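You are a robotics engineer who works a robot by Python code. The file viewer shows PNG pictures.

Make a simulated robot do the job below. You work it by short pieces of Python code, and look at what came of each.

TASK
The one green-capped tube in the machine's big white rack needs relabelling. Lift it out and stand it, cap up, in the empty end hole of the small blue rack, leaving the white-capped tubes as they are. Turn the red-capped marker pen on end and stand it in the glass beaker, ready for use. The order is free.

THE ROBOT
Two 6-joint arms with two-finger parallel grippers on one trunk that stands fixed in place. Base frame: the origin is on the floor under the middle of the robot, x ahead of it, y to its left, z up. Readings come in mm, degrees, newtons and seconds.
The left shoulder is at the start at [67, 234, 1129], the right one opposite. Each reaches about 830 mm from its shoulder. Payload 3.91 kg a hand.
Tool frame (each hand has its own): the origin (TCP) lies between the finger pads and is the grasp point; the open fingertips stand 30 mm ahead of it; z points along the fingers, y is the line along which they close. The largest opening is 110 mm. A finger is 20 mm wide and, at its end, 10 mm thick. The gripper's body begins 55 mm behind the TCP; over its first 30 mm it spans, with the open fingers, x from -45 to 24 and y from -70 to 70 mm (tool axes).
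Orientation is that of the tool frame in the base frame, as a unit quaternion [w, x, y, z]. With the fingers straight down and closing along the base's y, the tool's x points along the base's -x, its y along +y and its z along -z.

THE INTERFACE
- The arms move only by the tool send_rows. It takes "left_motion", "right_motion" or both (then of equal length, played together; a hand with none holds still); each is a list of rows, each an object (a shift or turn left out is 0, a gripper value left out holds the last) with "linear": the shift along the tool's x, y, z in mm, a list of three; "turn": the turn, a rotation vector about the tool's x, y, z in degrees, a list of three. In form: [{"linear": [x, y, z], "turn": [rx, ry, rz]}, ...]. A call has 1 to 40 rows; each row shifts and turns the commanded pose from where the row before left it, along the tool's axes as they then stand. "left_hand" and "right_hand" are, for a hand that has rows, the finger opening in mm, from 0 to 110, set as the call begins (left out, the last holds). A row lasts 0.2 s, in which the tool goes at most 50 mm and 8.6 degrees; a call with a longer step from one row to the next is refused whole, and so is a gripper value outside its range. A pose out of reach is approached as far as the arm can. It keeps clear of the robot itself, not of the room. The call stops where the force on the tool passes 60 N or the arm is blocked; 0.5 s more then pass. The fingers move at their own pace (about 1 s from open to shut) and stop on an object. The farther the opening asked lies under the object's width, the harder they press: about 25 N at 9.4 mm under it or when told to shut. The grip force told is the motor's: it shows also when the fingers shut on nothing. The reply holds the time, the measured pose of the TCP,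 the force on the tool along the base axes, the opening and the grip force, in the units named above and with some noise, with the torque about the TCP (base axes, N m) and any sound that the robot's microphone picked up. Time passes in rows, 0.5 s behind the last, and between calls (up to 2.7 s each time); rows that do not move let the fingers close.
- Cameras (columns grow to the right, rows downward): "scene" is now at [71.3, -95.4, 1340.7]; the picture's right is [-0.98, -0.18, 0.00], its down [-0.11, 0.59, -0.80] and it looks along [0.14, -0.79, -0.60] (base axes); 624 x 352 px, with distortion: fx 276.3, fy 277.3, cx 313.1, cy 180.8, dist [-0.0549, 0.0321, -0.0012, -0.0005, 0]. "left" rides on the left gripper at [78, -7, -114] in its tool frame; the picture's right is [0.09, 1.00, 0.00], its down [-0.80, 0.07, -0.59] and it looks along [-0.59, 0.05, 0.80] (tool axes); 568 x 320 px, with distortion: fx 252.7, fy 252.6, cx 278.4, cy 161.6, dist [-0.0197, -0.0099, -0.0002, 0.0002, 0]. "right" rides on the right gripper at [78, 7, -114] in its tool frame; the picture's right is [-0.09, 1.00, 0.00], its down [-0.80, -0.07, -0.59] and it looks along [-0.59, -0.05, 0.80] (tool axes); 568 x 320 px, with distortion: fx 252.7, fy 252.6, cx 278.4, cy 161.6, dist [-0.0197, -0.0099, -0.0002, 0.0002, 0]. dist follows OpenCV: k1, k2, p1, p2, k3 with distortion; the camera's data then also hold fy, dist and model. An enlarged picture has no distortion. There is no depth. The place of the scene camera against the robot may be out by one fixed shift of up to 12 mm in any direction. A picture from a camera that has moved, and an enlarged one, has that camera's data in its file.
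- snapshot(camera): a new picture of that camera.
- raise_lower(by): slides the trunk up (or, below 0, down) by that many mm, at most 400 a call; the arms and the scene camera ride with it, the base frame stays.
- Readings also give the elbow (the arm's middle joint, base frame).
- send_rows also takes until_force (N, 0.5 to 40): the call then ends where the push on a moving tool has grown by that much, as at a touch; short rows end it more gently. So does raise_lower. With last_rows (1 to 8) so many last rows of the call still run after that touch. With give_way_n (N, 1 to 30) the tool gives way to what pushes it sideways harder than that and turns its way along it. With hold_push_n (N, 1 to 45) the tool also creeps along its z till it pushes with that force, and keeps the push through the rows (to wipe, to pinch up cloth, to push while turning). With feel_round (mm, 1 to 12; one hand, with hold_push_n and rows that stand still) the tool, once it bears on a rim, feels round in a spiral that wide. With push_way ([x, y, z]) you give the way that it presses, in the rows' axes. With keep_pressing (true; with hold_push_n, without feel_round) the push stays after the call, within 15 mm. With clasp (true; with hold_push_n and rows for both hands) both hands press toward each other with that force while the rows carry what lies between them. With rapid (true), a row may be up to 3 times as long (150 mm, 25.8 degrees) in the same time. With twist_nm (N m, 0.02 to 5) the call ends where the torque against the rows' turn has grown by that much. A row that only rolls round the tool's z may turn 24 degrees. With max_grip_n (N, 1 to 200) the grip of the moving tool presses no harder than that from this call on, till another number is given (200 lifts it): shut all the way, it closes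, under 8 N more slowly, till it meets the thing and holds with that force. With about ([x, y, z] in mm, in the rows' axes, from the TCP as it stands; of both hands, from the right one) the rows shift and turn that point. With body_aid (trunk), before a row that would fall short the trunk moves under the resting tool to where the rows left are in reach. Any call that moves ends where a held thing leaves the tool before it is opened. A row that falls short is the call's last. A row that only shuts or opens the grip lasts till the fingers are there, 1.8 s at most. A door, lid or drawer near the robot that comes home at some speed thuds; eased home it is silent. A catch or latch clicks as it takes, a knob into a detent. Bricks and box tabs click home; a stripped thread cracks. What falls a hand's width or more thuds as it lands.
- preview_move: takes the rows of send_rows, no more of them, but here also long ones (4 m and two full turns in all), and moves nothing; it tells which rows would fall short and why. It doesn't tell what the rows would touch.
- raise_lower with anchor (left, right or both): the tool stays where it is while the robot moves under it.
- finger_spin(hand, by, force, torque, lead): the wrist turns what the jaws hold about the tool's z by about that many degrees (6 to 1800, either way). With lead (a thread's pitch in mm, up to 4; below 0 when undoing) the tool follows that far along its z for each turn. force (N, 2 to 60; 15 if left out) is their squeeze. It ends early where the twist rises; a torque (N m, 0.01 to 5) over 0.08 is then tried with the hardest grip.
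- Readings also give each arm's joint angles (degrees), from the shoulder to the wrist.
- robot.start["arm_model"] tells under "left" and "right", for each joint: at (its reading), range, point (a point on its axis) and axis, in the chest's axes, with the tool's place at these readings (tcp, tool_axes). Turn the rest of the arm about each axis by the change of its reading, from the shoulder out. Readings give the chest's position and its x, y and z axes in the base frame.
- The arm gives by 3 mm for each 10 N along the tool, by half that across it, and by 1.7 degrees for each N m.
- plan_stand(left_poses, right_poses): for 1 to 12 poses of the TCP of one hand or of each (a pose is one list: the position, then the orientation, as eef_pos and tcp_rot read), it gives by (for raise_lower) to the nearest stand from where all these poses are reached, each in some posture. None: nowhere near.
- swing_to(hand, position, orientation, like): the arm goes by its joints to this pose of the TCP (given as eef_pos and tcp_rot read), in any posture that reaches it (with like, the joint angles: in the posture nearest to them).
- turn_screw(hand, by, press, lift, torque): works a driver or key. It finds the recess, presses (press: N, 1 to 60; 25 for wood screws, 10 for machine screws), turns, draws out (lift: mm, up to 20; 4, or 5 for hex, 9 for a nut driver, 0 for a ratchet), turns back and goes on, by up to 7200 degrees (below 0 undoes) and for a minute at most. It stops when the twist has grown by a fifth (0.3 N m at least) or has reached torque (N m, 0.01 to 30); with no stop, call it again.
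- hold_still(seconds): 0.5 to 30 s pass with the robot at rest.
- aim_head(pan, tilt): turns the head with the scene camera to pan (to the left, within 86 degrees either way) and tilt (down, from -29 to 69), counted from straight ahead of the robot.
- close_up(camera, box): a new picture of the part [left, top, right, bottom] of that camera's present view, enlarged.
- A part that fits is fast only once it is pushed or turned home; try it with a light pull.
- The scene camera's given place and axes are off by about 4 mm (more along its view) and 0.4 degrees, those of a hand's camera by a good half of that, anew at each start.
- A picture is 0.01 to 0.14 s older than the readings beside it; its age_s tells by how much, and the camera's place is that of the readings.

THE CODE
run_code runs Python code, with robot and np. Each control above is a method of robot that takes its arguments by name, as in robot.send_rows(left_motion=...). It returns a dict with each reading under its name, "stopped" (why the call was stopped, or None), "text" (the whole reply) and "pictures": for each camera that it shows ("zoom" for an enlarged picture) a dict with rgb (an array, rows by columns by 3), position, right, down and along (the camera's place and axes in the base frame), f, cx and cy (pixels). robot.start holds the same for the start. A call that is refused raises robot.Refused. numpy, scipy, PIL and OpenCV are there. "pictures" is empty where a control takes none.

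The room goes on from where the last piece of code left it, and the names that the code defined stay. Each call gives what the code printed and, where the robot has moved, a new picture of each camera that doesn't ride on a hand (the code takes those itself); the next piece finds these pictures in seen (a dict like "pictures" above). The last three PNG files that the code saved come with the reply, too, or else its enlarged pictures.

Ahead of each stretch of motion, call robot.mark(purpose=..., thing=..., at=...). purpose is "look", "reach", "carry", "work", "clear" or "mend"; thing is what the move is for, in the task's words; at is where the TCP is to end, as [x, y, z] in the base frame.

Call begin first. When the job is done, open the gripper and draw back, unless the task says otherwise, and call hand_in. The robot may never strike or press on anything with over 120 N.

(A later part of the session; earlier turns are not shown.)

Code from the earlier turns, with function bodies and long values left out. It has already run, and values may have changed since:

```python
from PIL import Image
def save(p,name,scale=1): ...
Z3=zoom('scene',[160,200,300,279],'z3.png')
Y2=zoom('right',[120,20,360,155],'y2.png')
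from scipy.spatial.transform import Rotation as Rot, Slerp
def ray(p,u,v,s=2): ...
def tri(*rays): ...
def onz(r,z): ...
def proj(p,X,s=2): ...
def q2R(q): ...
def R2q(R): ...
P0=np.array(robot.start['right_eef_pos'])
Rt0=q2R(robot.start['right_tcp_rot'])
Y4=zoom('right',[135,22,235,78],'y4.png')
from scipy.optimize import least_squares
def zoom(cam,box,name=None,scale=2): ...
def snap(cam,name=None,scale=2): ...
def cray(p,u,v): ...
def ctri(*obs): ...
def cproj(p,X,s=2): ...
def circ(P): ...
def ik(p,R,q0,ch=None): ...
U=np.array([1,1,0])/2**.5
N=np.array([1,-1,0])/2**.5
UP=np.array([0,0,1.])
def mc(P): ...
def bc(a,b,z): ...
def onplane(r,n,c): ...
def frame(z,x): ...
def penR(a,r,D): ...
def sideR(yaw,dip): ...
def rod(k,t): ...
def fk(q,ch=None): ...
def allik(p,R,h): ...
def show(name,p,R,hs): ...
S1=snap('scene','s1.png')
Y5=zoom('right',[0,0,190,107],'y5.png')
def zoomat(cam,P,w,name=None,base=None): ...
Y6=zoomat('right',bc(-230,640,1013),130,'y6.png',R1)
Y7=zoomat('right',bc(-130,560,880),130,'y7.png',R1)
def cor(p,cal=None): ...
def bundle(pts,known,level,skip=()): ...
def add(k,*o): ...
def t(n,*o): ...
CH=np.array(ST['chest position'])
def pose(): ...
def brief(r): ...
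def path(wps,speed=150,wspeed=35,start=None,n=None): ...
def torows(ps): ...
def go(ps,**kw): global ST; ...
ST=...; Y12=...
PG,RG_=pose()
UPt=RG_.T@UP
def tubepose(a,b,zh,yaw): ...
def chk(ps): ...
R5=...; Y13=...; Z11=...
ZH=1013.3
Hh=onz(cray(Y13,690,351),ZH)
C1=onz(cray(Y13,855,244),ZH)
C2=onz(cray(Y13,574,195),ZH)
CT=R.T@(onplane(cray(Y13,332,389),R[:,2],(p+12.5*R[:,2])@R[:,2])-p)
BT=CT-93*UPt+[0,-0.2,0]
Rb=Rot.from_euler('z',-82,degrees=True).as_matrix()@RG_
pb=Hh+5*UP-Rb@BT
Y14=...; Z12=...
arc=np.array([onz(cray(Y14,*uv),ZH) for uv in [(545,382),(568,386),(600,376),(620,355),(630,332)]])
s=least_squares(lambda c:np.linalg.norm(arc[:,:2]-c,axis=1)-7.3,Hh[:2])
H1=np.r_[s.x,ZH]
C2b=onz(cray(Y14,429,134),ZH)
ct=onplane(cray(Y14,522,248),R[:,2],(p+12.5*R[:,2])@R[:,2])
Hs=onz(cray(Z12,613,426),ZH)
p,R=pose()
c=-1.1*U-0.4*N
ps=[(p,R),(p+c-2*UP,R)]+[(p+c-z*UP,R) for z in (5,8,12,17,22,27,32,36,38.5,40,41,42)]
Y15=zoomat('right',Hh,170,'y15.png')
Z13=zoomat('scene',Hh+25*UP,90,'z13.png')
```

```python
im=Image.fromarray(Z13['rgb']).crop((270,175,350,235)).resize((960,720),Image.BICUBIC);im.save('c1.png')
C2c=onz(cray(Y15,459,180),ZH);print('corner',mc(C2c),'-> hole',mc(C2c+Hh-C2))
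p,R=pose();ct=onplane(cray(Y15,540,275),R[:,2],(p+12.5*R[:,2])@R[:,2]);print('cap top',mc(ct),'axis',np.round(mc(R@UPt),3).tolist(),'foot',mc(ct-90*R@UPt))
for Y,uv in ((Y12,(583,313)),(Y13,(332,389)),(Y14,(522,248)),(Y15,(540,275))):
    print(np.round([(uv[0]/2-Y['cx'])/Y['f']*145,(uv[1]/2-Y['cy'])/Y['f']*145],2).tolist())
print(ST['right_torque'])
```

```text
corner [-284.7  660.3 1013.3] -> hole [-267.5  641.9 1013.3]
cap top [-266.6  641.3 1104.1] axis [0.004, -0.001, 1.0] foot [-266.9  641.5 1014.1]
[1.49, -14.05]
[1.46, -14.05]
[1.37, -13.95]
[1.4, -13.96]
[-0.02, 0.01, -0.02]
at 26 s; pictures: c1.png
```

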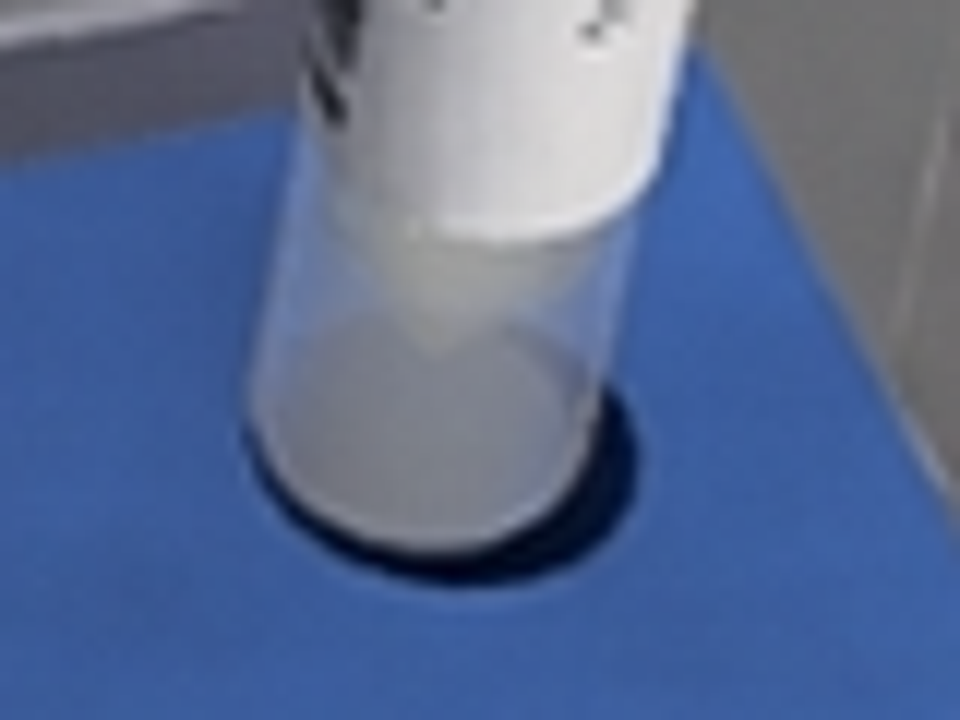

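```python
p,R=pose();c=-1.0*U+0.1*N
ps=[(p,R),(p+c,R)]+[(p+c-z*UP,R) for z in (1.5,3.5,6,9,13,18,23,27,30,32,33.2)]
robot.mark(purpose='carry',thing='green-capped tube',at=ps[-1][0].tolist())
go(ps,until_force=6)
Y16=zoomat('right',Hh,170,'y16.png')
Z14=zoomat('scene',Hh+25*UP,90,'z14.png')
```

```text
t 28.9 stopped stopped in row 12 (right hand): the force on the tool changed by as much as was asked; the commanded pose now lies on the row's line, as far along as the tool got pos [270.0, -633.1, 1080.2] mc [-256.8  638.6 1080.2] F [-0.6, -0.5, 2.4] w 16.1 gf 19.4 q [-14.8, 65.6, 0.0, 101.6, -144.9, 102.5, 126.6] chest 1432.4
  > right joints allow a turn about the tool's z of: [40.0, -290.0]
  > stopped in row 12 (right hand): the force on the tool changed by as much as was asked; the commanded pose now lies on the row's line, as far along as the tool got
  err [-0.1 -0.4  2.3] [0.09, 0.05, -0.03]
at 29 s; pictures: scene, y16.png, z14.png
```

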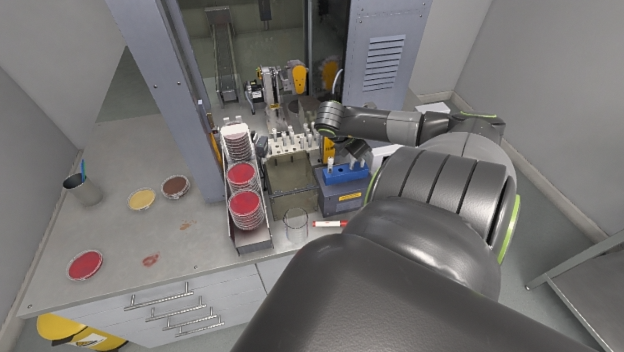

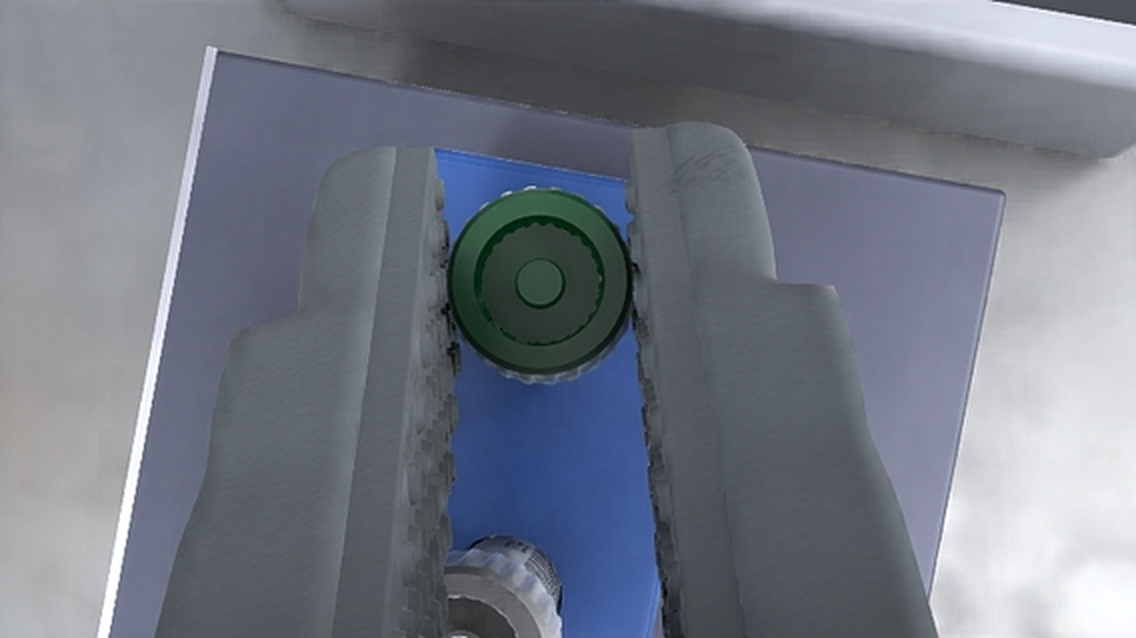

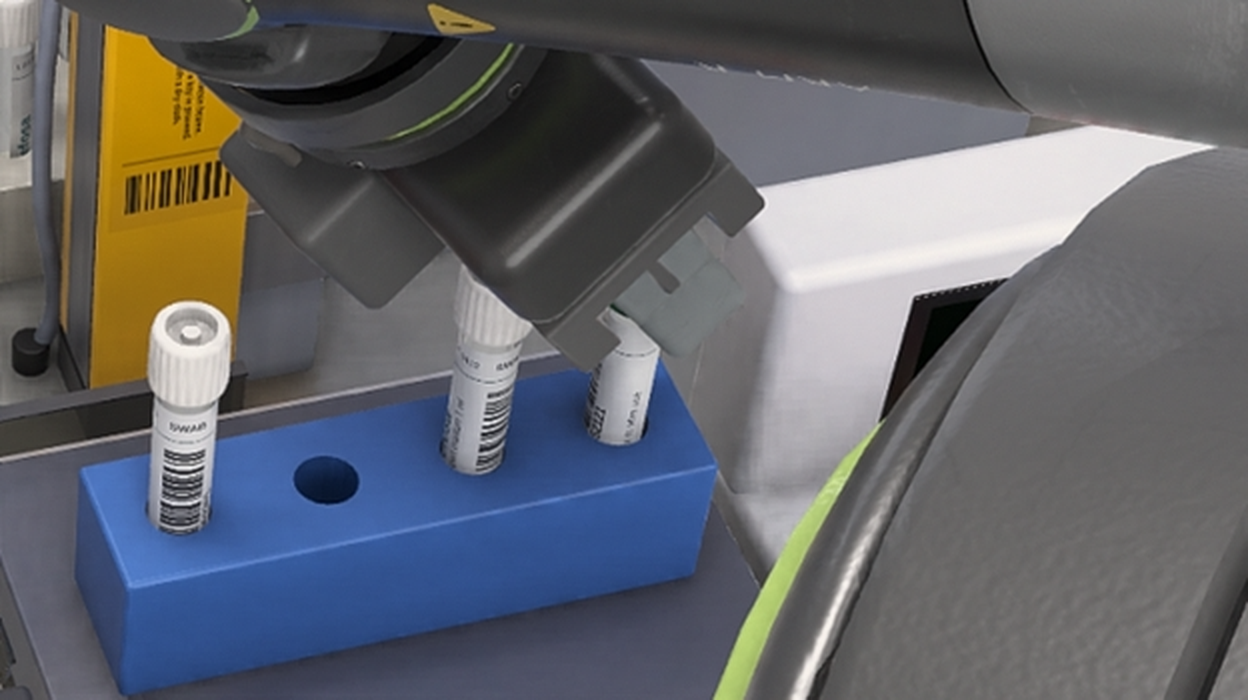

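```python
A1=t('face back-left',(Y5,319,391),(Y6,293,77),(R5,617,162))
A2=t('feed',(Y5,243,15),(R5,757,140))
A3=t('switch',(Y5,52,170),(R5,682,85))
A4=onplane(cray(R5,797,194),U,A1@U);print('face front-left',mc(A4))
print('face edge',mc(onplane(cray(Y5,420,0),U,A1@U)))
for z in (890,900,910,920): print(z,mc(onz(cray(R5,797,194),z)),mc(onz(cray(R5,805,212),z)))
print('panel foot',mc(onz(cray(R5,778,228),860)),mc(onz(cray(Y5,628,0),860)),'bench edge',mc(onz(cray(R5,798,365),860)))
print('pen cap end',mc(onz(cray(R5,758,366),869)),mc(onz(cray(Y4,360,128),869)),mc(onz(cray(Y7,365,25),869)),'tail',mc(onz(cray(Y2,502,375),869)),mc(onz(cray(Y7,657,408),869)))
for uv in [(950,556),(997,603),(1047,562),(1003,520)]:
    print('cam housing',Rt0.T@(onplane(cray(S1,*uv),np.array([0,1,0]),P0[1]+7)-P0),Rt0.T@(onplane(cray(S1,*uv),np.array([0,1,0]),P0[1]+25)-P0))
for uv in [(232,35),(385,160),(465,92)]:
    pp=np.array([271.5,-633.5,1119.9]);print('bulge',Rb.T@(onplane(cray(Z12,*uv),Rb[:,1],pp@Rb[:,1]+15)-pp))
for dip in (30,40):
  for yaw in (-120,-90,-60,0,30,50):
    Rr=sideR(yaw,dip);pr=np.array([360,-416,977])-20*Rr[:,2];show('rel dip %d yaw %d'%(dip,yaw),pr,Rr,(310,));show('    up',pr+110*UP,Rr,(310,))
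```

```text
face back-left [-340.5  669.2  927.8] [0.5, 0.7, 0.3]
feed [-369.3  582.8  930.8] [0.3, 0.3]
switch [-388.7  638.2  946.4] [0.3, 0.3]
face front-left [-340.5  550.   926.4]
face edge [-340.5  554.6  927.5]
890 [-351.9  536.9  890. ] [-340.1  528.9  890. ]
900 [-348.8  540.5  900. ] [-337.3  532.7  900. ]
910 [-345.6  544.1  910. ] [-334.5  536.5  910. ]
920 [-342.5  547.7  920. ] [-331.6  540.4  920. ]
panel foot [-332.6  535.6  860. ] [-332.9  551.   860. ] bench edge [-230.3  500.5  860. ]
pen cap end [-224.   533.8  869. ] [-226.4  535.6  869. ] [-225.9  535.   869. ] tail [-94.3 568.3 869. ] [-94.7 567.6 869. ]
cam housing [  68.1    6.9 -122.5] [  71.    24.9 -128. ]
cam housing [  85.9    7.  -106.5] [  87.6   24.9 -113.1]
cam housing [ 102.7    6.9 -127.7] [ 103.3   24.9 -132.9]
cam housing [  87.6    6.9 -141.9] [  89.3   24.9 -146.2]
bulge [ -46.9   15.  -121.3]
bulge [-44.   15.  -61.7]
bulge [-24.8  15.  -59.5]
rel dip 30 yaw -90 h 310 [ -5  -1   0  99 119  91  86] elb [-112.  210. 1082.] wr [  89.  420. 1082.]
    up h 310 [ -2   0   0 118 117 102  67] elb [-100.  228. 1082.] wr [  89.  420. 1192.]
rel dip 30 yaw -60 h 310 [-20   1   0 110 127  61  70] elb [-181.  152. 1096.] wr [   7.  373. 1082.]
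    up h 310 [-17   3   0 130 135  78  53] elb [-179.  173. 1092.] wr [   7.  373. 1192.]
rel dip 30 yaw 0 h 310 [ -33   33    0  108 -155   13    7] elb [-359.  226. 1184.] wr [-168.  420. 1082.]
    up h 310 [-39  52   0 127 179  25  51] elb [-415.  289. 1271.] wr [-168.  420. 1192.]
rel dip 30 yaw 30 h 310 [-29  45   0  95 -62  31 -88] elb [-374.  298. 1215.] wr [-215.  502. 1082.]
    up h 310 [-39  68   0 113 -44  15 -86] elb [-420.  355. 1337.] wr [-215.  502. 1192.]
rel dip 30 yaw 50 h 310 [-21  48   0  84 -59  54 -99] elb [-354.  341. 1212.] wr [-221.  565. 1082.]
    up h 310 [-31  68   0 102 -42  41 -95] elb [-403.  380. 1324.] wr [-221.  565. 1192.]
rel dip 40 yaw -90 h 310 [ -5   3   0 104 133  96  82] elb [-128.  228. 1083.] wr [  74.  435. 1112.]
    up h 310 [  0   6   0 122 131 113  66] elb [-117.  264. 1085.] wr [  74.  435. 1222.]
rel dip 40 yaw -60 h 310 [-18   6   0 115 143  71  63] elb [-195.  180. 1095.] wr [   2.  393. 1112.]
    up h 310 [-13  11   0 133 148  93  52] elb [-197.  224. 1093.] wr [   2.  393. 1222.]
rel dip 40 yaw 0 h 310 [ -32   36    0  112 -155   28   11] elb [-362.  248. 1190.] wr [-153.  435. 1112.]
    up h 310 [ -37   59    0  130 -166   36   45] elb [-414.  326. 1292.] wr [-153.  435. 1222.]
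rel dip 40 yaw 30 h 310 [-28  48   0 101 -89  32 -60] elb [-378.  311. 1225.] wr [-195.  507. 1112.]
    up h 310 [-38  73   0 117 -86  16 -39] elb [-415.  380. 1362.] wr [-195.  507. 1222.]
rel dip 40 yaw 50 h 310 [-21  51   0  91 -74  51 -84] elb [-361.  348. 1224.] wr [-200.  563. 1112.]
    up h 310 [-31  73   0 107 -58  37 -78] elb [-402.  397. 1349.] wr [-200.  563. 1222.]
at 29 s; pictures: none, as the robot has not moved
```

```python
def boxpts(x,y,z,n=5): return np.array(np.meshgrid(np.linspace(*x,n),np.linspace(*y,n),np.linspace(*z,n))).reshape(3,-1).T
def grip_pts(o):
    h=o/2
    return np.vstack([boxpts((-10,10),(h,h+11),(0,30)),boxpts((-10,10),(-h-11,-h),(0,30)),boxpts((-10,10),(h,h+17),(-55,0)),boxpts((-10,10),(-h-17,-h),(-55,0)),boxpts((-24,24),(-56,56),(-105,-55),9),boxpts((-47,-24),(-25,25),(-122,-60)),boxpts((68,104),(-16,30),(-146,-106)),boxpts((-40,40),(-40,40),(-230,-105))])
OBS=dict(box=((-304,585,860),(-134,701,977)),blue=((-287,622,976),(-148,662,1014)),tubes=((-279,632,1013),(-156,652,1074)),panel=((-600,535,860),(-331,720,935)),switch=((-400,615,930),(-345,660,952)),disp=((-600,680,860),(-331,728,1002)),guard=((-127,604,860),(26,780,999)),beaker=((-76,512,860),(1,586,958)),tray=((39,517,860),(145,950,1006)),bench=((-700,499,820),(700,1400,860)))
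def clear(ps,P,skip=()):
    out={}
    for p,R in ps:
        W=(p+P@R.T)@np.stack([U,N,UP],1)
        for k,(lo,hi) in OBS.items():
            if k in skip: continue
            d=np.linalg.norm(np.maximum(0,np.maximum(np.array(lo)-W,W-np.array(hi))),axis=1).min();out[k]=min(out.get(k,999),round(float(d),1))
    print(out)
CAPE=bc(-225.5,534.8,869.5);TAIL=bc(-94.3,567.5,869.5);D=(TAIL-CAPE)/np.linalg.norm(TAIL-CAPE)
GP=np.array([5.3,0,26.1])
Rp=penR(40,5,D);pp=CAPE+22*D-Rp@GP
p,R=pose()
sl=Slerp([0,1],Rot.from_matrix([R,Rp]))
pre=pp+42*UP-14*D-7*N
psA=path([(p-30*R[:,2]+16*UP,R),(bc(-222,575,1112),sl(.22).as_matrix()),(bc(-215,520,1045),sl(.6).as_matrix()),(pre,Rp)],speed=130,wspeed=35)
print(len(psA));clear(psA[3:],grip_pts(32));clear([(pp,Rp)],grip_pts(32));chk(psA+path([(pp,Rp)],start=psA[-1])[1:])
q=np.array(ST['right_joint angles'])
for a,b in psA:
    q,e,m=ik(a,b,q,CH);print(mc(a),np.round(q),np.round(mc(fk(q,CH)[2][3])))
```

```text
17
{'box': 18.9, 'blue': 52.2, 'tubes': 14.0, 'panel': 35.4, 'switch': 72.9, 'disp': 122.0, 'guard': 90.2, 'beaker': 118.8, 'tray': 233.8, 'bench': 43.2}
{'box': 4.8, 'blue': 46.0, 'tubes': 65.8, 'panel': 16.7, 'switch': 62.8, 'disp': 116.7, 'guard': 78.0, 'beaker': 107.7, 'tray': 222.7, 'bench': 1.2}
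ik err 3.4 margin -188.5 max dq 78.1 end [-140.8  164.4    0.    67.5 -238.4   79.6  360.5]
right hand would fall short: row 8 (row 8: joint 6 at its end (1 is at the shoulder); short by 10.0 mm and 3.0 degrees; another posture of the arm reaches the last pose; with body_aid the robot looks for a place from which the rows are in reach)
[-256.8  638.6 1080.2] [ -14.   65.    0.  101. -145.  103.  126.] [-361.  419. 1289.]
[-253.9  638.5 1089. ] [ -14.   67.    0.  102. -144.  103.  127.] [-362.  423. 1296.]
[-246.7  637.1 1109.9] [ -14.   70.    0.  105. -140.  105.  129.] [-364.  431. 1313.]
[-238.2  632.8 1120.4] [ -14.   72.    0.  107. -137.  106.  132.] [-365.  436. 1324.]
[-230.3  612.8 1118.4] [ -20.   77.    0.  111. -128.   97.  140.] [-378.  435. 1360.]
[-223.9  585.3 1114.4] [ -29.   85.    0.  116. -121.   84.  150.] [-386.  436. 1411.]
[-220.7  566.9 1108.7] [ -41.   96.    0.  119. -117.   65.  160.] [-373.  449. 1475.]
[-218.5  550.5 1097.8] [ -53.  107.    0.  120. -118.   45.  171.] [-340.  471. 1520.]
[-216.7  535.8 1082.8] [ -59.  107.    0.  120. -124.   35.  178.] [-341.  470. 1519.]
[-215.5  524.9 1065.3] [ -60.  102.    0.  120. -128.   29.  179.] [-365.  451. 1503.]
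[-215.   520.1 1047.2] [ -56.   90.    0.  117. -124.   30.  167.] [-405.  411. 1460.]
[-215.6  520.  1028.7] [ -54.   81.    0.  113. -117.   27.  155.] [-424.  381. 1425.]
[-217.5  520.3 1008. ] [ -51.   74.    0.  108. -106.   25.  139.] [-435.  351. 1390.]
[-220.5  521.   985.4] [-48.  66.   0. 102. -90.  24. 119.] [-438.  325. 1354.]
[-224.6  522.3  960.9] [-45.  60.   0.  94. -72.  26.  98.] [-433.  304. 1318.]
[-228.2  523.9  942.1] [-43.  55.   0.  87. -60.  29.  84.] [-426.  292. 1292.]
[-229.6  524.7  934.8] [-41.  54.   0.  85. -57.  31.  79.] [-422.  289. 1283.]
at 29 s; pictures: scene
```

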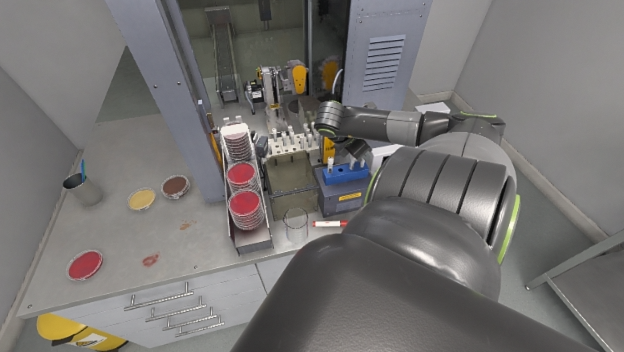

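```python
Wd=np.cross(UP,D)
Rp=penR(40,6,D);pp=CAPE+22*D-Rp@GP+1.5*Wd+0.3*UP
sl=Slerp([0,1],Rot.from_matrix([R,Rp]))
pre=pp+42*UP-6*D-7*N
Rz=lambda d:Rot.from_euler('z',d,degrees=True).as_matrix()
psA=path([(p-30*R[:,2]+16*UP,R),(bc(-205,572,1106),Rz(2)@sl(.06).as_matrix()),(bc(-195,520,1015),Rz(8)@sl(.42).as_matrix()),(pre,Rp)],speed=130,wspeed=35)
print(len(psA));clear(psA[3:],grip_pts(32));clear([(pp,Rp)],grip_pts(32));chk(psA+path([(pp,Rp)],start=psA[-1])[1:])
q=np.array(ST['right_joint angles'])
for a,b in psA:
    q,e,m=ik(a,b,q,CH);print(mc(a),np.round(q),np.round(mc(fk(q,CH)[2][3])))
```

```text
19
{'box': 19.8, 'blue': 53.1, 'tubes': 12.8, 'panel': 35.8, 'switch': 79.0, 'disp': 125.2, 'guard': 76.1, 'beaker': 104.7, 'tray': 191.8, 'bench': 43.0}
{'box': 7.7, 'blue': 48.5, 'tubes': 68.9, 'panel': 19.2, 'switch': 65.9, 'disp': 119.4, 'guard': 78.3, 'beaker': 107.3, 'tray': 222.3, 'bench': 1.0}
ik err 0.0 margin 4.9 max dq 18.0 end [-34.   47.    0.   76.8 -63.6  33.5  78. ]
every row is in reach
[-256.8  638.6 1080.2] [ -14.   65.    0.  101. -145.  103.  126.] [-361.  419. 1289.]
[-254.3  638.4 1089.4] [ -14.   67.    0.  102. -143.  103.  127.] [-362.  423. 1297.]
[-247.4  636.9 1110.8] [ -14.   70.    0.  105. -140.  105.  129.] [-365.  432. 1315.]
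[-236.8  632.2 1120.3] [ -14.   71.    0.  107. -138.  107.  131.] [-363.  435. 1318.]
[-222.8  612.4 1117.1] [ -14.   70.    0.  111. -138.  108.  134.] [-365.  430. 1312.]
[-209.7  585.4 1110.8] [ -16.   68.    0.  117. -138.  110.  138.] [-367.  421. 1302.]
[-203.5  566.  1102.1] [ -19.   68.    0.  120. -137.  106.  142.] [-376.  412. 1306.]
[-199.9  549.1 1083. ] [ -25.   69.    0.  122. -134.   96.  146.] [-389.  402. 1320.]
[-197.2  533.8 1057. ] [ -29.   68.    0.  122. -135.   87.  147.] [-400.  384. 1320.]
[-195.5  523.2 1031.2] [ -33.   66.    0.  120. -135.   77.  146.] [-408.  365. 1316.]
[-195.   520.  1012.3] [ -36.   65.    0.  117. -134.   67.  144.] [-415.  354. 1318.]
[-195.7  520.   997.5] [ -38.   64.    0.  114. -131.   58.  143.] [-419.  345. 1319.]
[-197.4  520.1  983.4] [ -40.   63.    0.  110. -126.   49.  141.] [-423.  334. 1317.]
[-200.   520.4  970.4] [ -41.   61.    0.  106. -120.   41.  136.] [-425.  323. 1312.]
[-203.8  520.9  958.8] [ -42.   59.    0.  102. -110.   35.  127.] [-426.  313. 1306.]
[-208.6  521.8  948.8] [-42.  57.   0.  97. -96.  30. 114.] [-425.  303. 1298.]
[-214.4  523.   940.8] [-42.  55.   0.  92. -78.  28.  98.] [-424.  294. 1289.]
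[-219.4  524.2  936.4] [-41.  54.   0.  88. -64.  28.  85.] [-422.  289. 1282.]
[-221.4  524.8  935.1] [-41.  53.   0.  86. -59.  29.  81.] [-421.  287. 1280.]
at 29 s; pictures: scene
```

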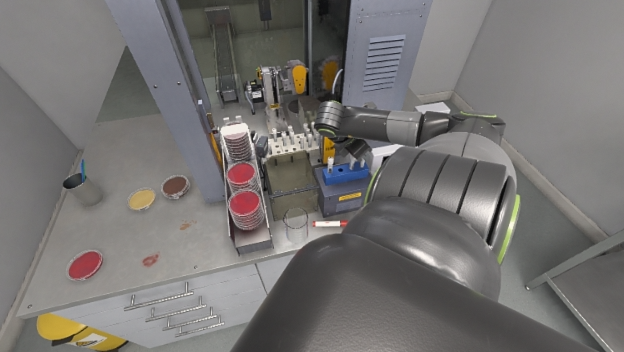

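```python
p,R=pose();pc=p-28*R[:,2]+17*UP
robot.mark(purpose='clear',thing='green-capped tube',at=pc.tolist())
ST=robot.send_rows(right_motion=[{}],right_hand=33);brief(ST)
assert ST['right_grip_width']>30
go(path([(pc,R)],speed=130))
psA=path([(bc(-205,572,1106),Rz(2)@sl(.06).as_matrix()),(bc(-195,520,1015),Rz(8)@sl(.42).as_matrix()),(pre,Rp)],speed=130,wspeed=35)
if ST['stopped'] is None and chk(psA):
    robot.mark(purpose='reach',thing='red-capped marker pen',at=pp.tolist())
    go(psA)
    R7=snap('right','r7.png');Y17=zoomat('right',CAPE+45*D,230,'y17.png',R7)
    Z15=zoomat('scene',bc(-200,570,970),170,'z15.png')
```

```text
t 29.7 stopped None pos [270.6, -633.4, 1080.4] mc [-256.5  639.2 1080.4] F [-0.7, -0.5, 0.3] w 33.2 gf 0.0 q [-14.8, 65.4, 0.0, 101.7, -145.1, 102.6, 126.5] chest 1432.4
  > right joints allow a turn about the tool's z of: [40.0, -290.0]
t 31.0 stopped None pos [278.1, -616.6, 1116.9] mc [-239.4  632.6 1116.9] F [0.6, 0.5, 0.3] w 33.2 gf 0.1 q [-14.6, 71.2, 0.0, 106.9, -137.8, 105.7, 130.9] chest 1432.4
  > right joints allow a turn about the tool's z of: [40.0, -300.0]
  err [-0.2  2.3 -2.9] [0.63, -0.01, 0.21]
ik err 0.0 margin 4.9 max dq 18.2 end [-41.2  53.2   0.   86.3 -59.8  28.9  81.4]
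every row is in reach
t 35.1 stopped None pos [214.9, -531.2, 936.0] mc [-223.7  527.6  936. ] F [0.5, 0.4, 0.0] w 33.2 gf 0.1 q [-41.5, 53.7, 0.0, 86.2, -59.3, 28.4, 80.9] chest 1433.5
  > right joints allow a turn about the tool's z of: [90.0, -250.0]
  err [ 0.4 -3.6  0.9] [-0.71, 0.22, -0.27]
at 35 s; pictures: scene, r7.png, y17.png, z15.png
```

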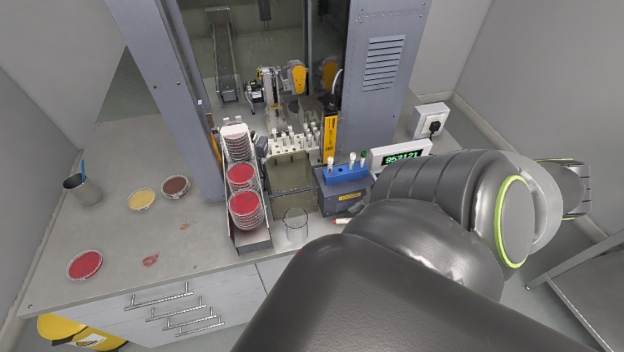

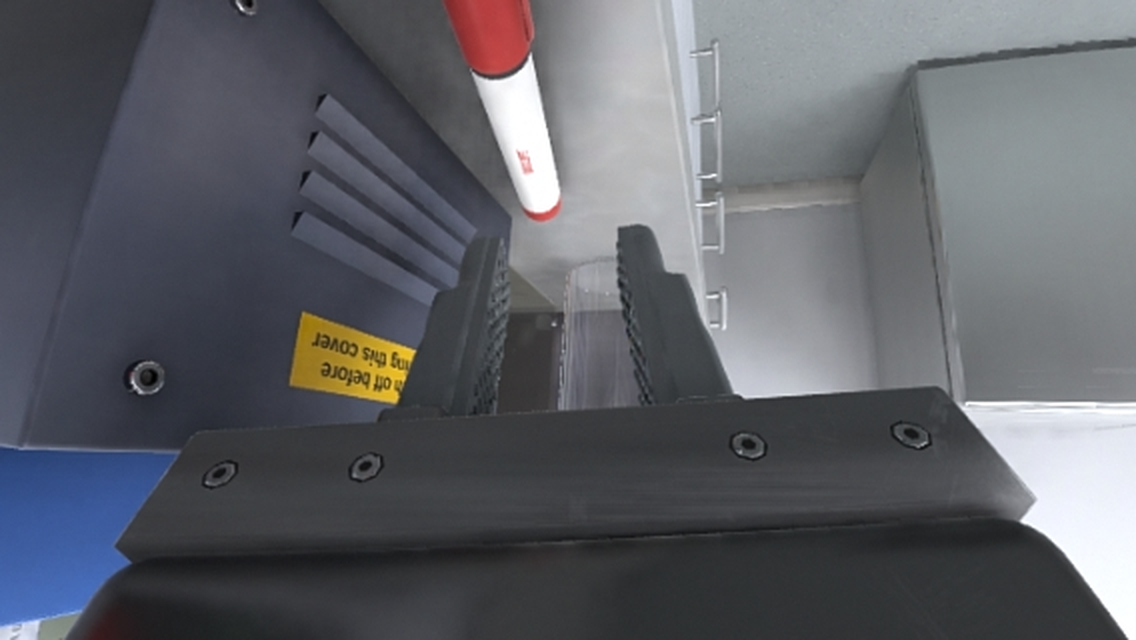

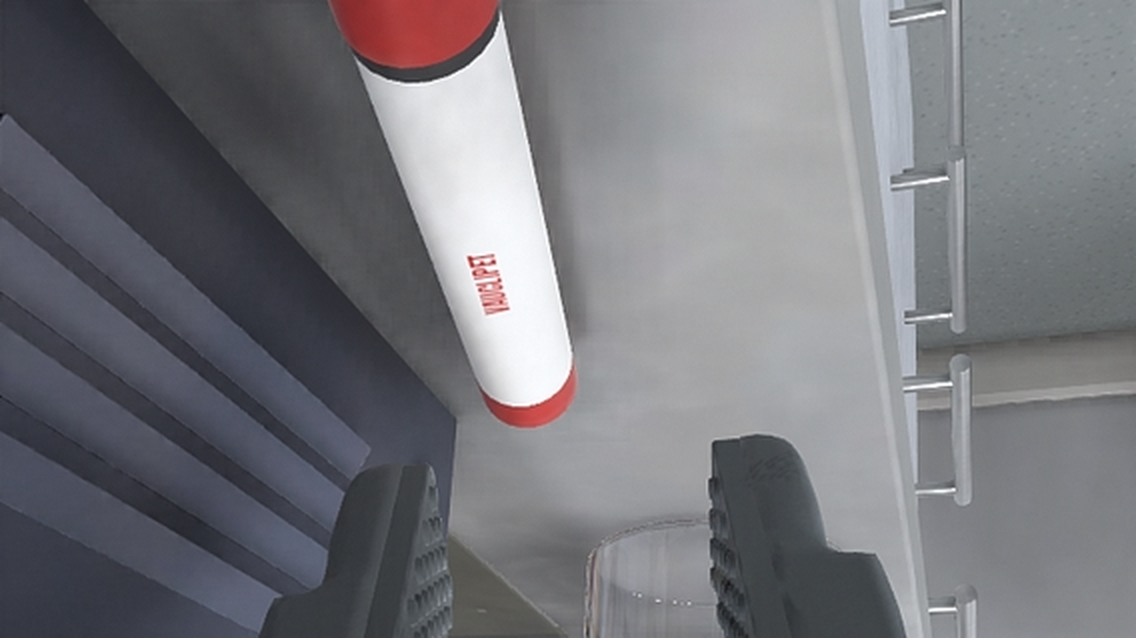

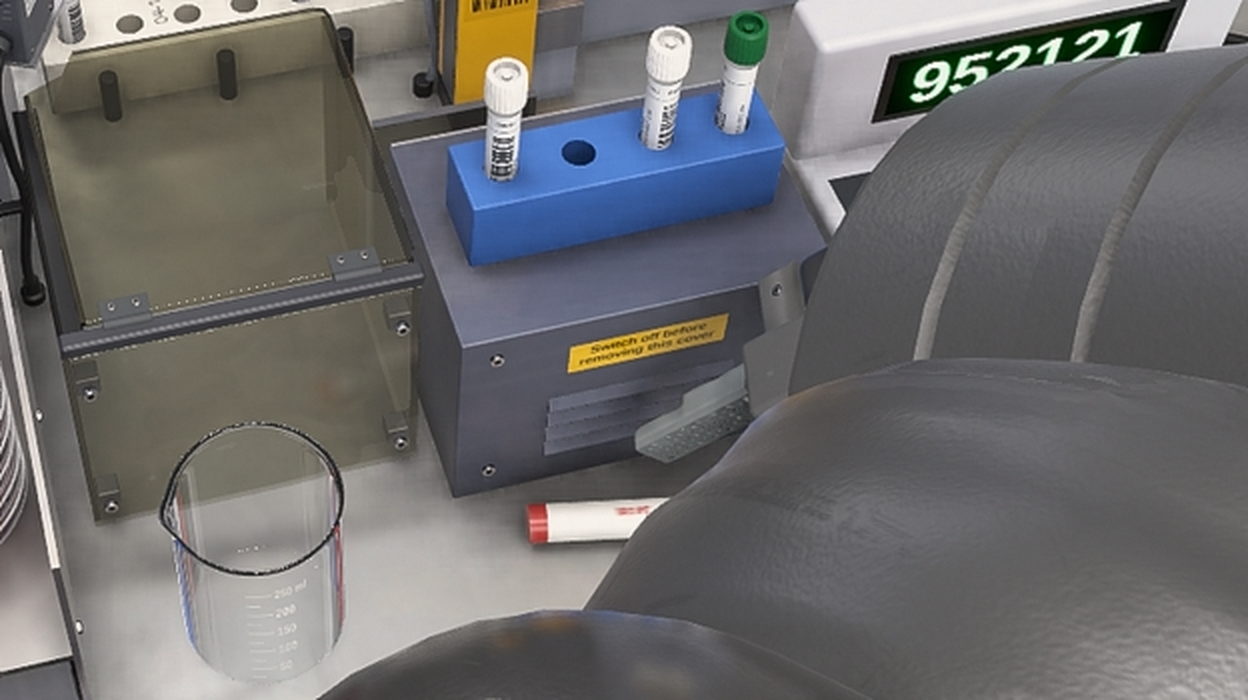

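```python
ring=onz(cray(Y17,428,36),869.5);we=onz(cray(Y17,526,366),869.3);print('ring',mc(ring),'white end',mc(we),'offsets',(ring-CAPE)@Wd,(we-CAPE)@Wd,(ring-CAPE)@D,(we-CAPE)@D)
t('ring',(Y17,428,36),(Y4,624,423),(Y7,477,173));t('we',(Y17,526,366),(Y2,488,358),(Y7,642,389),(Z15,547,523))
print('box foot',mc(onz(cray(Y17,456,418),860)),mc(onz(cray(Y17,90,0),860)))
t('vent',(R7,291,233),(Y5,728,338));t('vent',(R7,316,112),(Y5,790,308));t('screw',(R7,148,378),(Y5,538,300))
print('green',mc(onplane(cray(Z15,748,25),N,643)),'white',mc(onplane(cray(Z15,671,41),N,643)))
for z in (952,955,958):
    print(z,circ([onz(cray(Y2,*a),z) for a in [(521,520),(545,462),(610,437),(680,459),(718,520),(620,612),(550,582)]]),circ([onz(cray(Z3,*a),z) for a in [(410,116),(490,138),(524,195),(490,275),(400,333),(300,351),(220,203),(300,142)]]),circ([onz(cray(Z15,*a),z) for a in [(260,423),(320,447),(343,497),(318,550),(255,573),(195,447)]]))
```

```text
ring [-245.2  542.3  869.5] white end [-170.   557.5  869.3] offsets -12.06349240947365 -8.602460000164138 -17.284559998010977 59.3036022616191
ring [-183.6  569.1  810.4] [5.6, 2.4, 7.9]
we [-127.3  566.8  860.4] [14.2, 25.6, 25.8, 44.4]
box foot [-135.5  586.   860. ] [-250.9  585.2  860. ]
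vent [-261.2  586.2  923.4] [0.6, 0.6]
vent [-261.3  585.8  889.1] [0.6, 0.6]
screw [-286.5  584.6  962.8] [1.0, 1.0]
green [-268.1  643.  1070.7] white [-235.5  643.  1069.9]
952 (array([ 361.9, -417.6]), 34.7) (array([ 362.5, -418.9]), 35.3) (array([ 361.7, -419.1]), 34.9)
955 (array([ 360.2, -417.1]), 34.4) (array([ 360.3, -416.4]), 35.1) (array([ 360.5, -417.6]), 34.8)
958 (array([ 358.5, -416.6]), 34.1) (array([ 358.1, -413.8]), 34.8) (array([ 359.4, -416.1]), 34.6)
at 35 s; pictures: none, as the robot has not moved
```

```python
R8=snap('right','r8.png');Y18=zoom('right',[160,0,390,130],'y18.png')
Z16=zoomat('scene',bc(-190,550,880),100,'z16.png')
print(R8['position'],R7['position'],ST['time'])
print('tail',mc(onz(cray(Z15,530,523),869.3)),'we',mc(onz(cray(Z15,547,523),869.3)),'body',mc(onz(cray(Z15,625,520),869.3)))
print('cam',mc(R8['position']))
```

```text
[  94.3 -590.3  973.8] [  94.3 -590.3  973.8] 35.1
tail [-162.7  560.2  869.3] we [-170.   558.3  869.3] body [-203.9  550.9  869.3]
cam [-350.7  484.1  973.8]
at 35 s; pictures: r8.png, y18.png, z16.png
```

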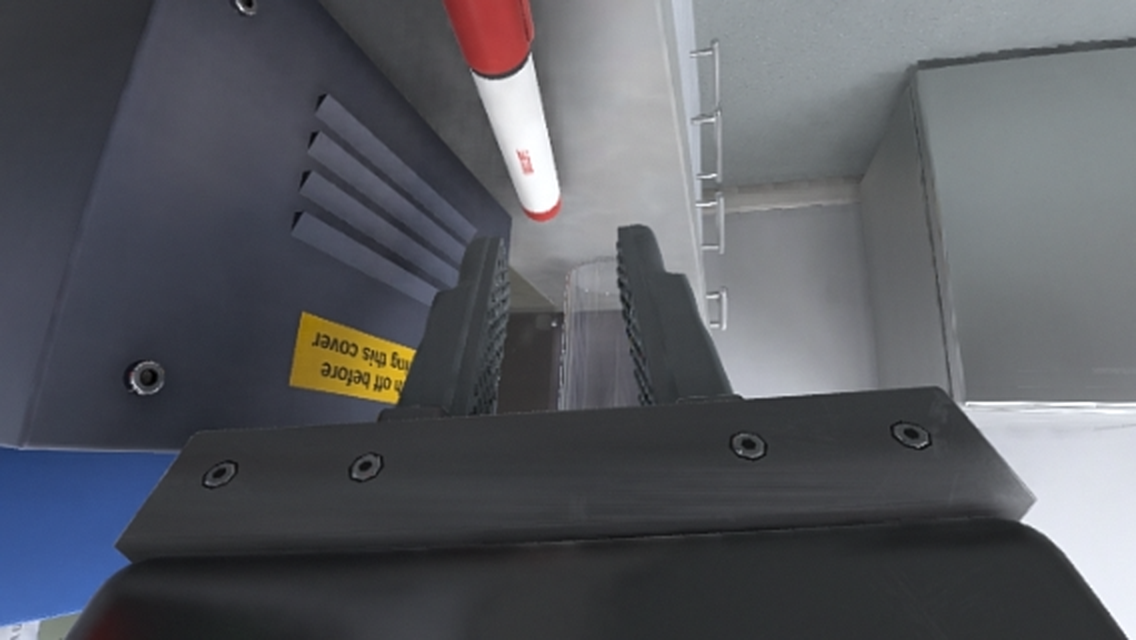

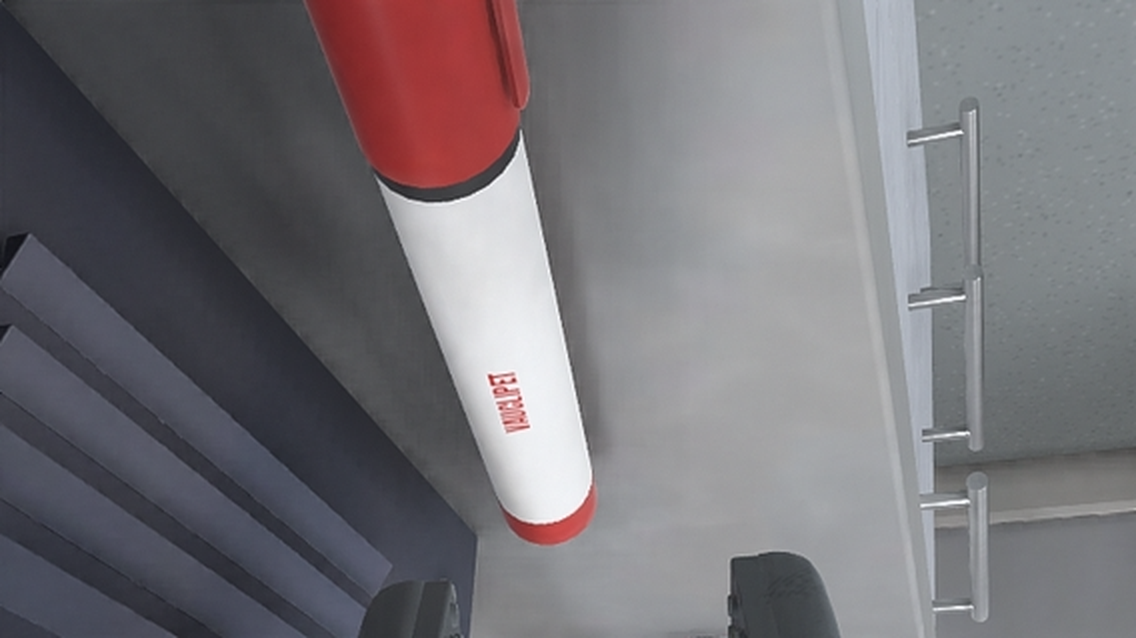

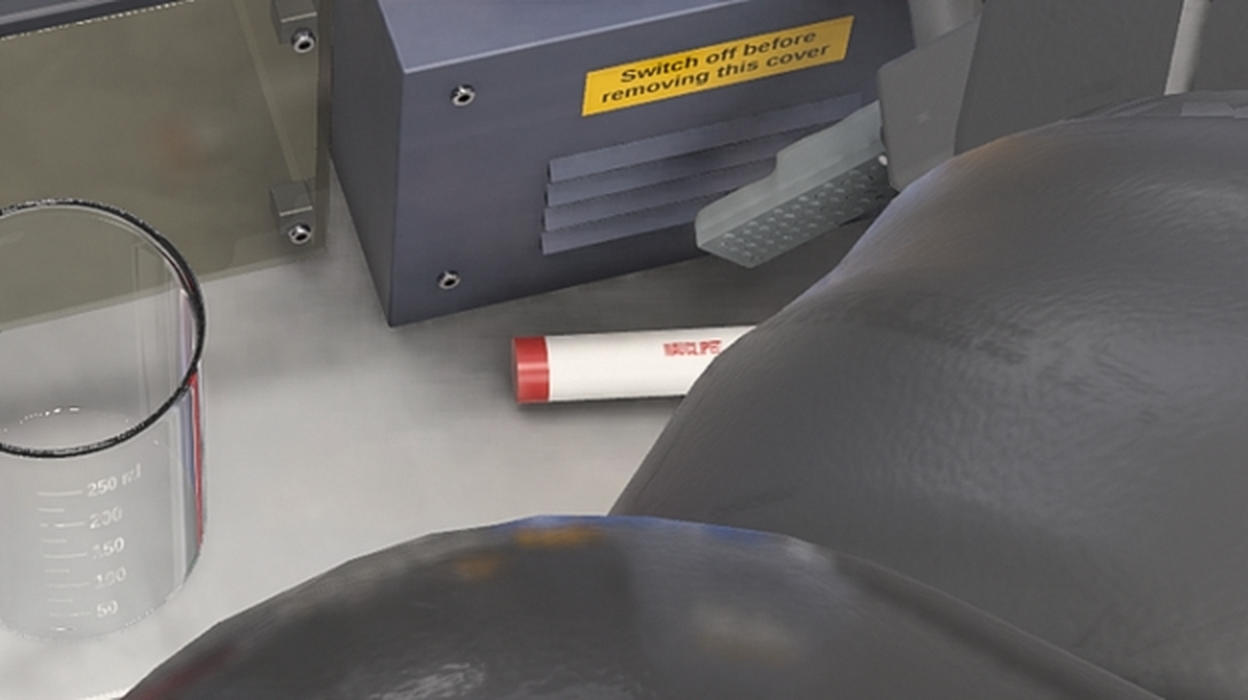

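```python
ring=onz(cray(Y18,448,155),869.5);we=onz(cray(Y18,547,487),869.3);print(mc(ring),mc(we),mc(onz(cray(Z16,545,369),869.3)),mc(onz(cray(Z16,515,371),869.3)),mc(onz(cray(Z16,680,362),869.3)))
Dold=D.copy();D=(we-ring)/np.linalg.norm(we-ring);D[2]=0;Wd=np.cross(UP,D)
TAIL=we+8.5*D;TAIL[2]=869.5;CAPE=TAIL-135*D;print(mc(CAPE),mc(TAIL),np.degrees(np.arctan2(D[1],D[0])))
OBS['panel']=((-600,535,860),(-331,720,929));OBS['feed']=((-385,568,920),(-354,598,936));OBS['box']=((-304,585.5,860),(-134,701,977));OBS['screw']=((-291,582.5,958),(-282,586,967))
for s_ in (26,32):
  for a in (20,28,35,42):
    for r_ in (6,9):
        Rp=penR(a,r_,D);dep=9.5-1.2-27*np.sin(np.radians(r_));ar=np.radians(a)
        GP=np.array([10-dep/np.sin(ar)/2,0,30-dep/np.cos(ar)/2]);pp=CAPE+s_*D-Rp@GP+1.5*Wd
        print(s_,a,r_,round(dep,1),end=' ');clear([(pp,Rp)],np.vstack([grip_pts(33),boxpts((-24,24),(-56,-54),(-105,-55),25)]),skip=('blue','tubes','switch','disp','guard','beaker','tray'))
```

```text
[-245.4  542.3  869.5] [-168.9  557.7  869.3] [-169.6  558.2  869.3] [-161.8  559.7  869.3] [-204.5  551.2  869.3]
[-292.9  532.8  869.5] [-160.5  559.4  869.5] 33.62369038224198
26 20 6 5.5 {'box': 4.0, 'panel': 16.9, 'bench': 1.2, 'feed': 30.8, 'screw': 1.3}
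26 20 9 4.1 {'box': 8.6, 'panel': 20.8, 'bench': 1.2, 'feed': 34.3, 'screw': 6.2}
26 28 6 5.5 {'box': 5.9, 'panel': 7.8, 'bench': 1.2, 'feed': 20.9, 'screw': 2.9}
26 28 9 4.1 {'box': 10.7, 'panel': 10.7, 'bench': 1.2, 'feed': 24.2, 'screw': 7.7}
26 35 6 5.5 {'box': 7.5, 'panel': 0.0, 'bench': 1.2, 'feed': 10.7, 'screw': 9.0}
26 35 9 4.1 {'box': 12.3, 'panel': 1.7, 'bench': 1.2, 'feed': 13.9, 'screw': 11.2}
26 42 6 5.5 {'box': 9.9, 'panel': 0.0, 'bench': 1.2, 'feed': 0.0, 'screw': 18.2}
26 42 9 4.1 {'box': 14.0, 'panel': 0.0, 'bench': 1.2, 'feed': 3.4, 'screw': 19.2}
32 20 6 5.5 {'box': 2.8, 'panel': 19.9, 'bench': 1.2, 'feed': 36.3, 'screw': 1.2}
32 20 9 4.1 {'box': 7.4, 'panel': 24.5, 'bench': 1.2, 'feed': 39.9, 'screw': 5.9}
32 28 6 5.5 {'box': 4.7, 'panel': 10.4, 'bench': 1.2, 'feed': 26.1, 'screw': 1.7}
32 28 9 4.1 {'box': 9.5, 'panel': 14.4, 'bench': 1.2, 'feed': 29.4, 'screw': 6.5}
32 35 6 5.5 {'box': 6.4, 'panel': 1.9, 'bench': 1.2, 'feed': 15.6, 'screw': 3.9}
32 35 9 4.1 {'box': 11.1, 'panel': 4.8, 'bench': 1.2, 'feed': 18.8, 'screw': 8.1}
32 42 6 5.5 {'box': 7.9, 'panel': 0.0, 'bench': 1.2, 'feed': 4.1, 'screw': 12.4}
32 42 9 4.1 {'box': 12.5, 'panel': 0.0, 'bench': 1.2, 'feed': 7.5, 'screw': 13.8}
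at 35 s; pictures: none, as the robot has not moved
```

```python
def integ(start,rows):
    p,R=start[0].copy(),start[1].copy()
    for r in rows: p=p+R@r['linear'];R=R@Rot.from_rotvec(np.radians(r['turn'])).as_matrix()
    return p,R
cm=integ((pc,R),torows(psA));print('commanded',cm[0],'measured',pose()[0],np.degrees(Rot.from_matrix(cm[1]@pose()[1].T).as_rotvec()))
S_,A_,R_=28,27,6
Rp=penR(A_,R_,D);dep=9.5-0.6-32*np.sin(np.radians(R_));ar=np.radians(A_)
GP=np.array([10-dep/np.sin(ar)/2,0,30-dep/np.cos(ar)/2]);pp=CAPE+S_*D-Rp@GP+6*Wd
pre=pp+24*UP+3*Wd
st=((cm[0]+pose()[0])/2,pose()[1])
ps=path([(pre+9*UP+14*U,Slerp([0,1],Rot.from_matrix([st[1],Rp]))(0.9).as_matrix()),(pre,Rp)],speed=70,wspeed=25,start=st)
GPT=np.vstack([grip_pts(42),boxpts((-24,24),(-56,-54),(-105,-55),25)])
clear(ps,GPT);clear(path([(pp,Rp)],start=ps[-1],speed=20),GPT)
if chk(ps):
    robot.mark(purpose='reach',thing='red-capped marker pen',at=pp.tolist())
    go(ps,right_hand=42)
    R9=snap('right','r9.png');Y19=zoomat('right',CAPE+35*D,250,'y19.png',R9)
```

```text
commanded [ 215.  -531.7  937.1] measured [ 214.9 -531.2  936. ] [ 0.1 -0.2  0.1]
{'box': 14.2, 'blue': 49.1, 'tubes': 62.0, 'panel': 32.2, 'switch': 52.6, 'disp': 112.7, 'guard': 87.3, 'beaker': 114.7, 'tray': 229.8, 'bench': 24.6, 'feed': 37.8, 'screw': 17.1}
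{'box': 9.7, 'blue': 47.7, 'tubes': 64.8, 'panel': 10.2, 'switch': 48.5, 'disp': 109.7, 'guard': 135.4, 'beaker': 168.2, 'tray': 283.3, 'bench': 0.6, 'feed': 24.7, 'screw': 6.7}
ik err 0.0 margin 23.8 max dq 7.2 end [-41.5  55.5   0.   83.9 -78.7  31.1  96.3]
every row is in reach
t 37.4 stopped None pos [179.4, -562.3, 916.9] mc [-270.8  524.5  916.9] F [0.3, -0.6, 0.0] w 42.0 gf 0.1 q [-41.8, 55.5, 0.0, 83.6, -76.7, 31.1, 94.3] chest 1433.5
  > right joints allow a turn about the tool's z of: [70.0, -260.0]
  err [ 0.2  1.1 -2.2] [0.34, -0.28, 0.14]
at 37 s; pictures: scene, r9.png, y19.png
```

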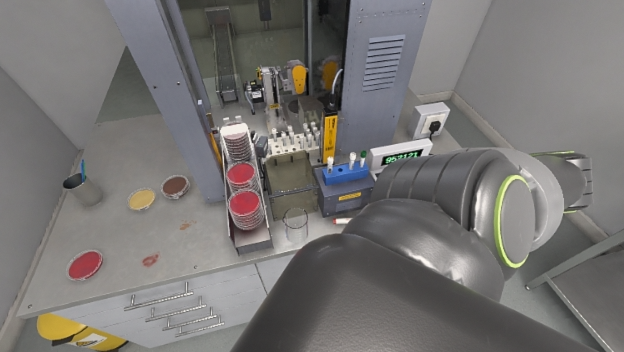

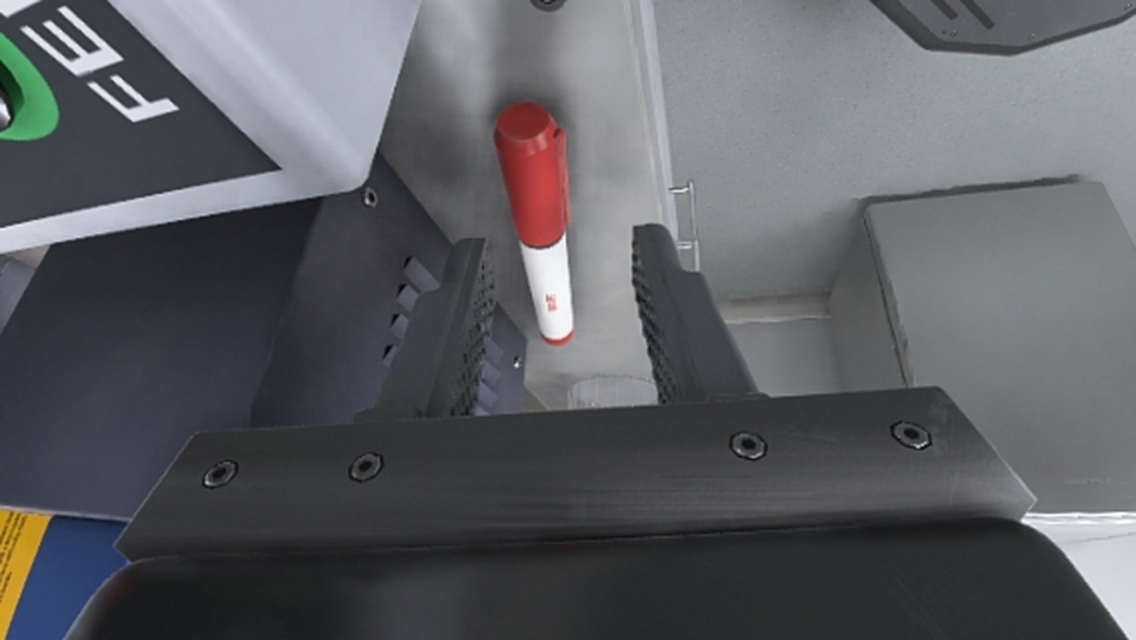

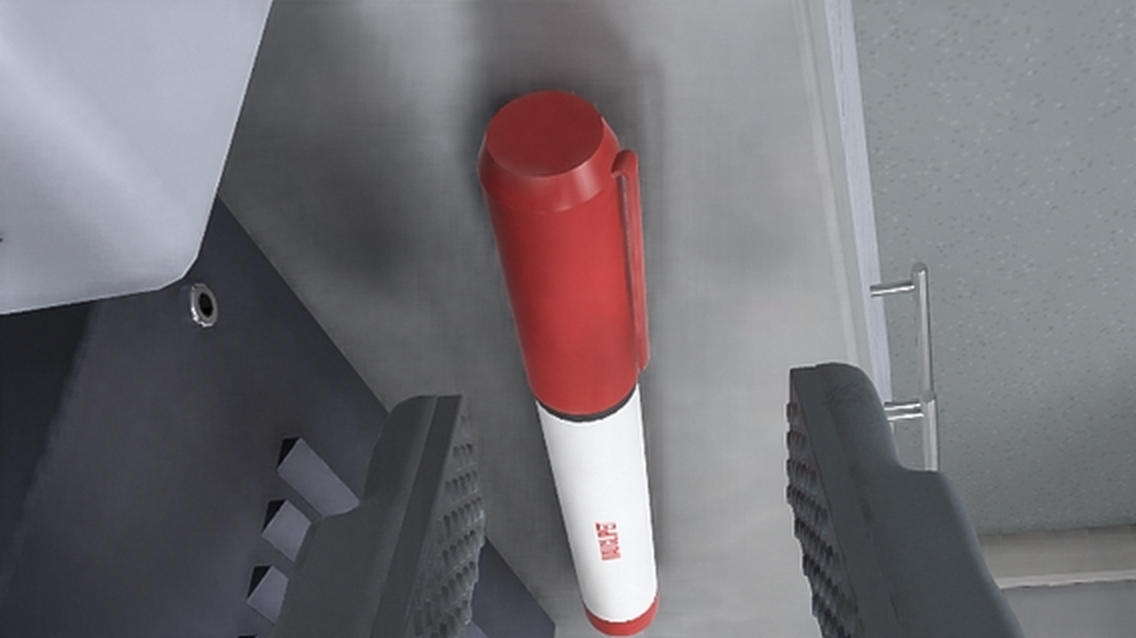

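```python
ce=onz(cray(Y19,545,133),869.5);rg=onz(cray(Y19,588,386),869.5);print(mc(ce),mc(rg),(ce-CAPE)@Wd,(rg-CAPE)@Wd,(ce-CAPE)@D)
print('panel corner',mc(onz(cray(R9,283,169),927.5)),mc(onz(cray(R9,357,188),924)))
cm=integ(cm,torows(ps));print(cm[0],pose()[0])
assert abs((ce-CAPE)@Wd)<2 and abs((ce-CAPE)@D)<4
pp=pp+Wd*((ce-CAPE)@Wd+(rg-CAPE)@Wd)/2
st=((cm[0]+pose()[0])/2,cm[1])
ps=path([(pp+12*UP+0.5*Wd,Rp),(pp,Rp)],speed=25,start=st)
robot.mark(purpose='reach',thing='red-capped marker pen',at=pp.tolist())
go(ps,until_force=5)
p,R=pose();print('lowest',(p+GPT@R.T)[:,2].min())
Y20=zoomat('right',CAPE+35*D,200,'y20.png')
if abs(p[2]-pp[2])<2.2:
    ST=robot.send_rows(right_motion=[{}],right_hand=0,max_grip_n=25);brief(ST)
R10=snap('right','r10.png');Y21=zoomat('right',CAPE+35*D,200,'y21.png',R10)
```

```text
[-294.5  532.   869.5] [-243.1  542.2  869.5] 0.4952435234160435 0.5600340182155801 -1.7319031399030889
panel corner [-342.7  549.3  927.5] [-332.9  543.7  924. ]
[ 179.4 -563.7  919.4] [ 179.4 -562.3  916.9]
t 39.1 stopped None pos [178.7, -565.0, 895.2] mc [-273.2  525.9  895.2] F [1.5, 0.4, 0.3] w 42.0 gf 0.0 q [-38.3, 52.1, 0.0, 78.6, -78.4, 33.3, 91.6] chest 1433.5
  > right joints allow a turn about the tool's z of: [80.0, -260.0]
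  err [-1.9  0.5  0.1] [0.17, 0.28, 0.11]
lowest 860.891193862298
t 40.1 stopped None pos [176.6, -564.2, 896.4] mc [-274.1  523.8  896.4] F [0.4, 0.3, -0.1] w 18.9 gf 25.2 q [-38.4, 52.0, 0.0, 78.4, -77.3, 33.3, 90.6] chest 1433.5
  > right joints allow a turn about the tool's z of: [80.0, -260.0]
at 40 s; pictures: scene, y20.png, r10.png, y21.png
```

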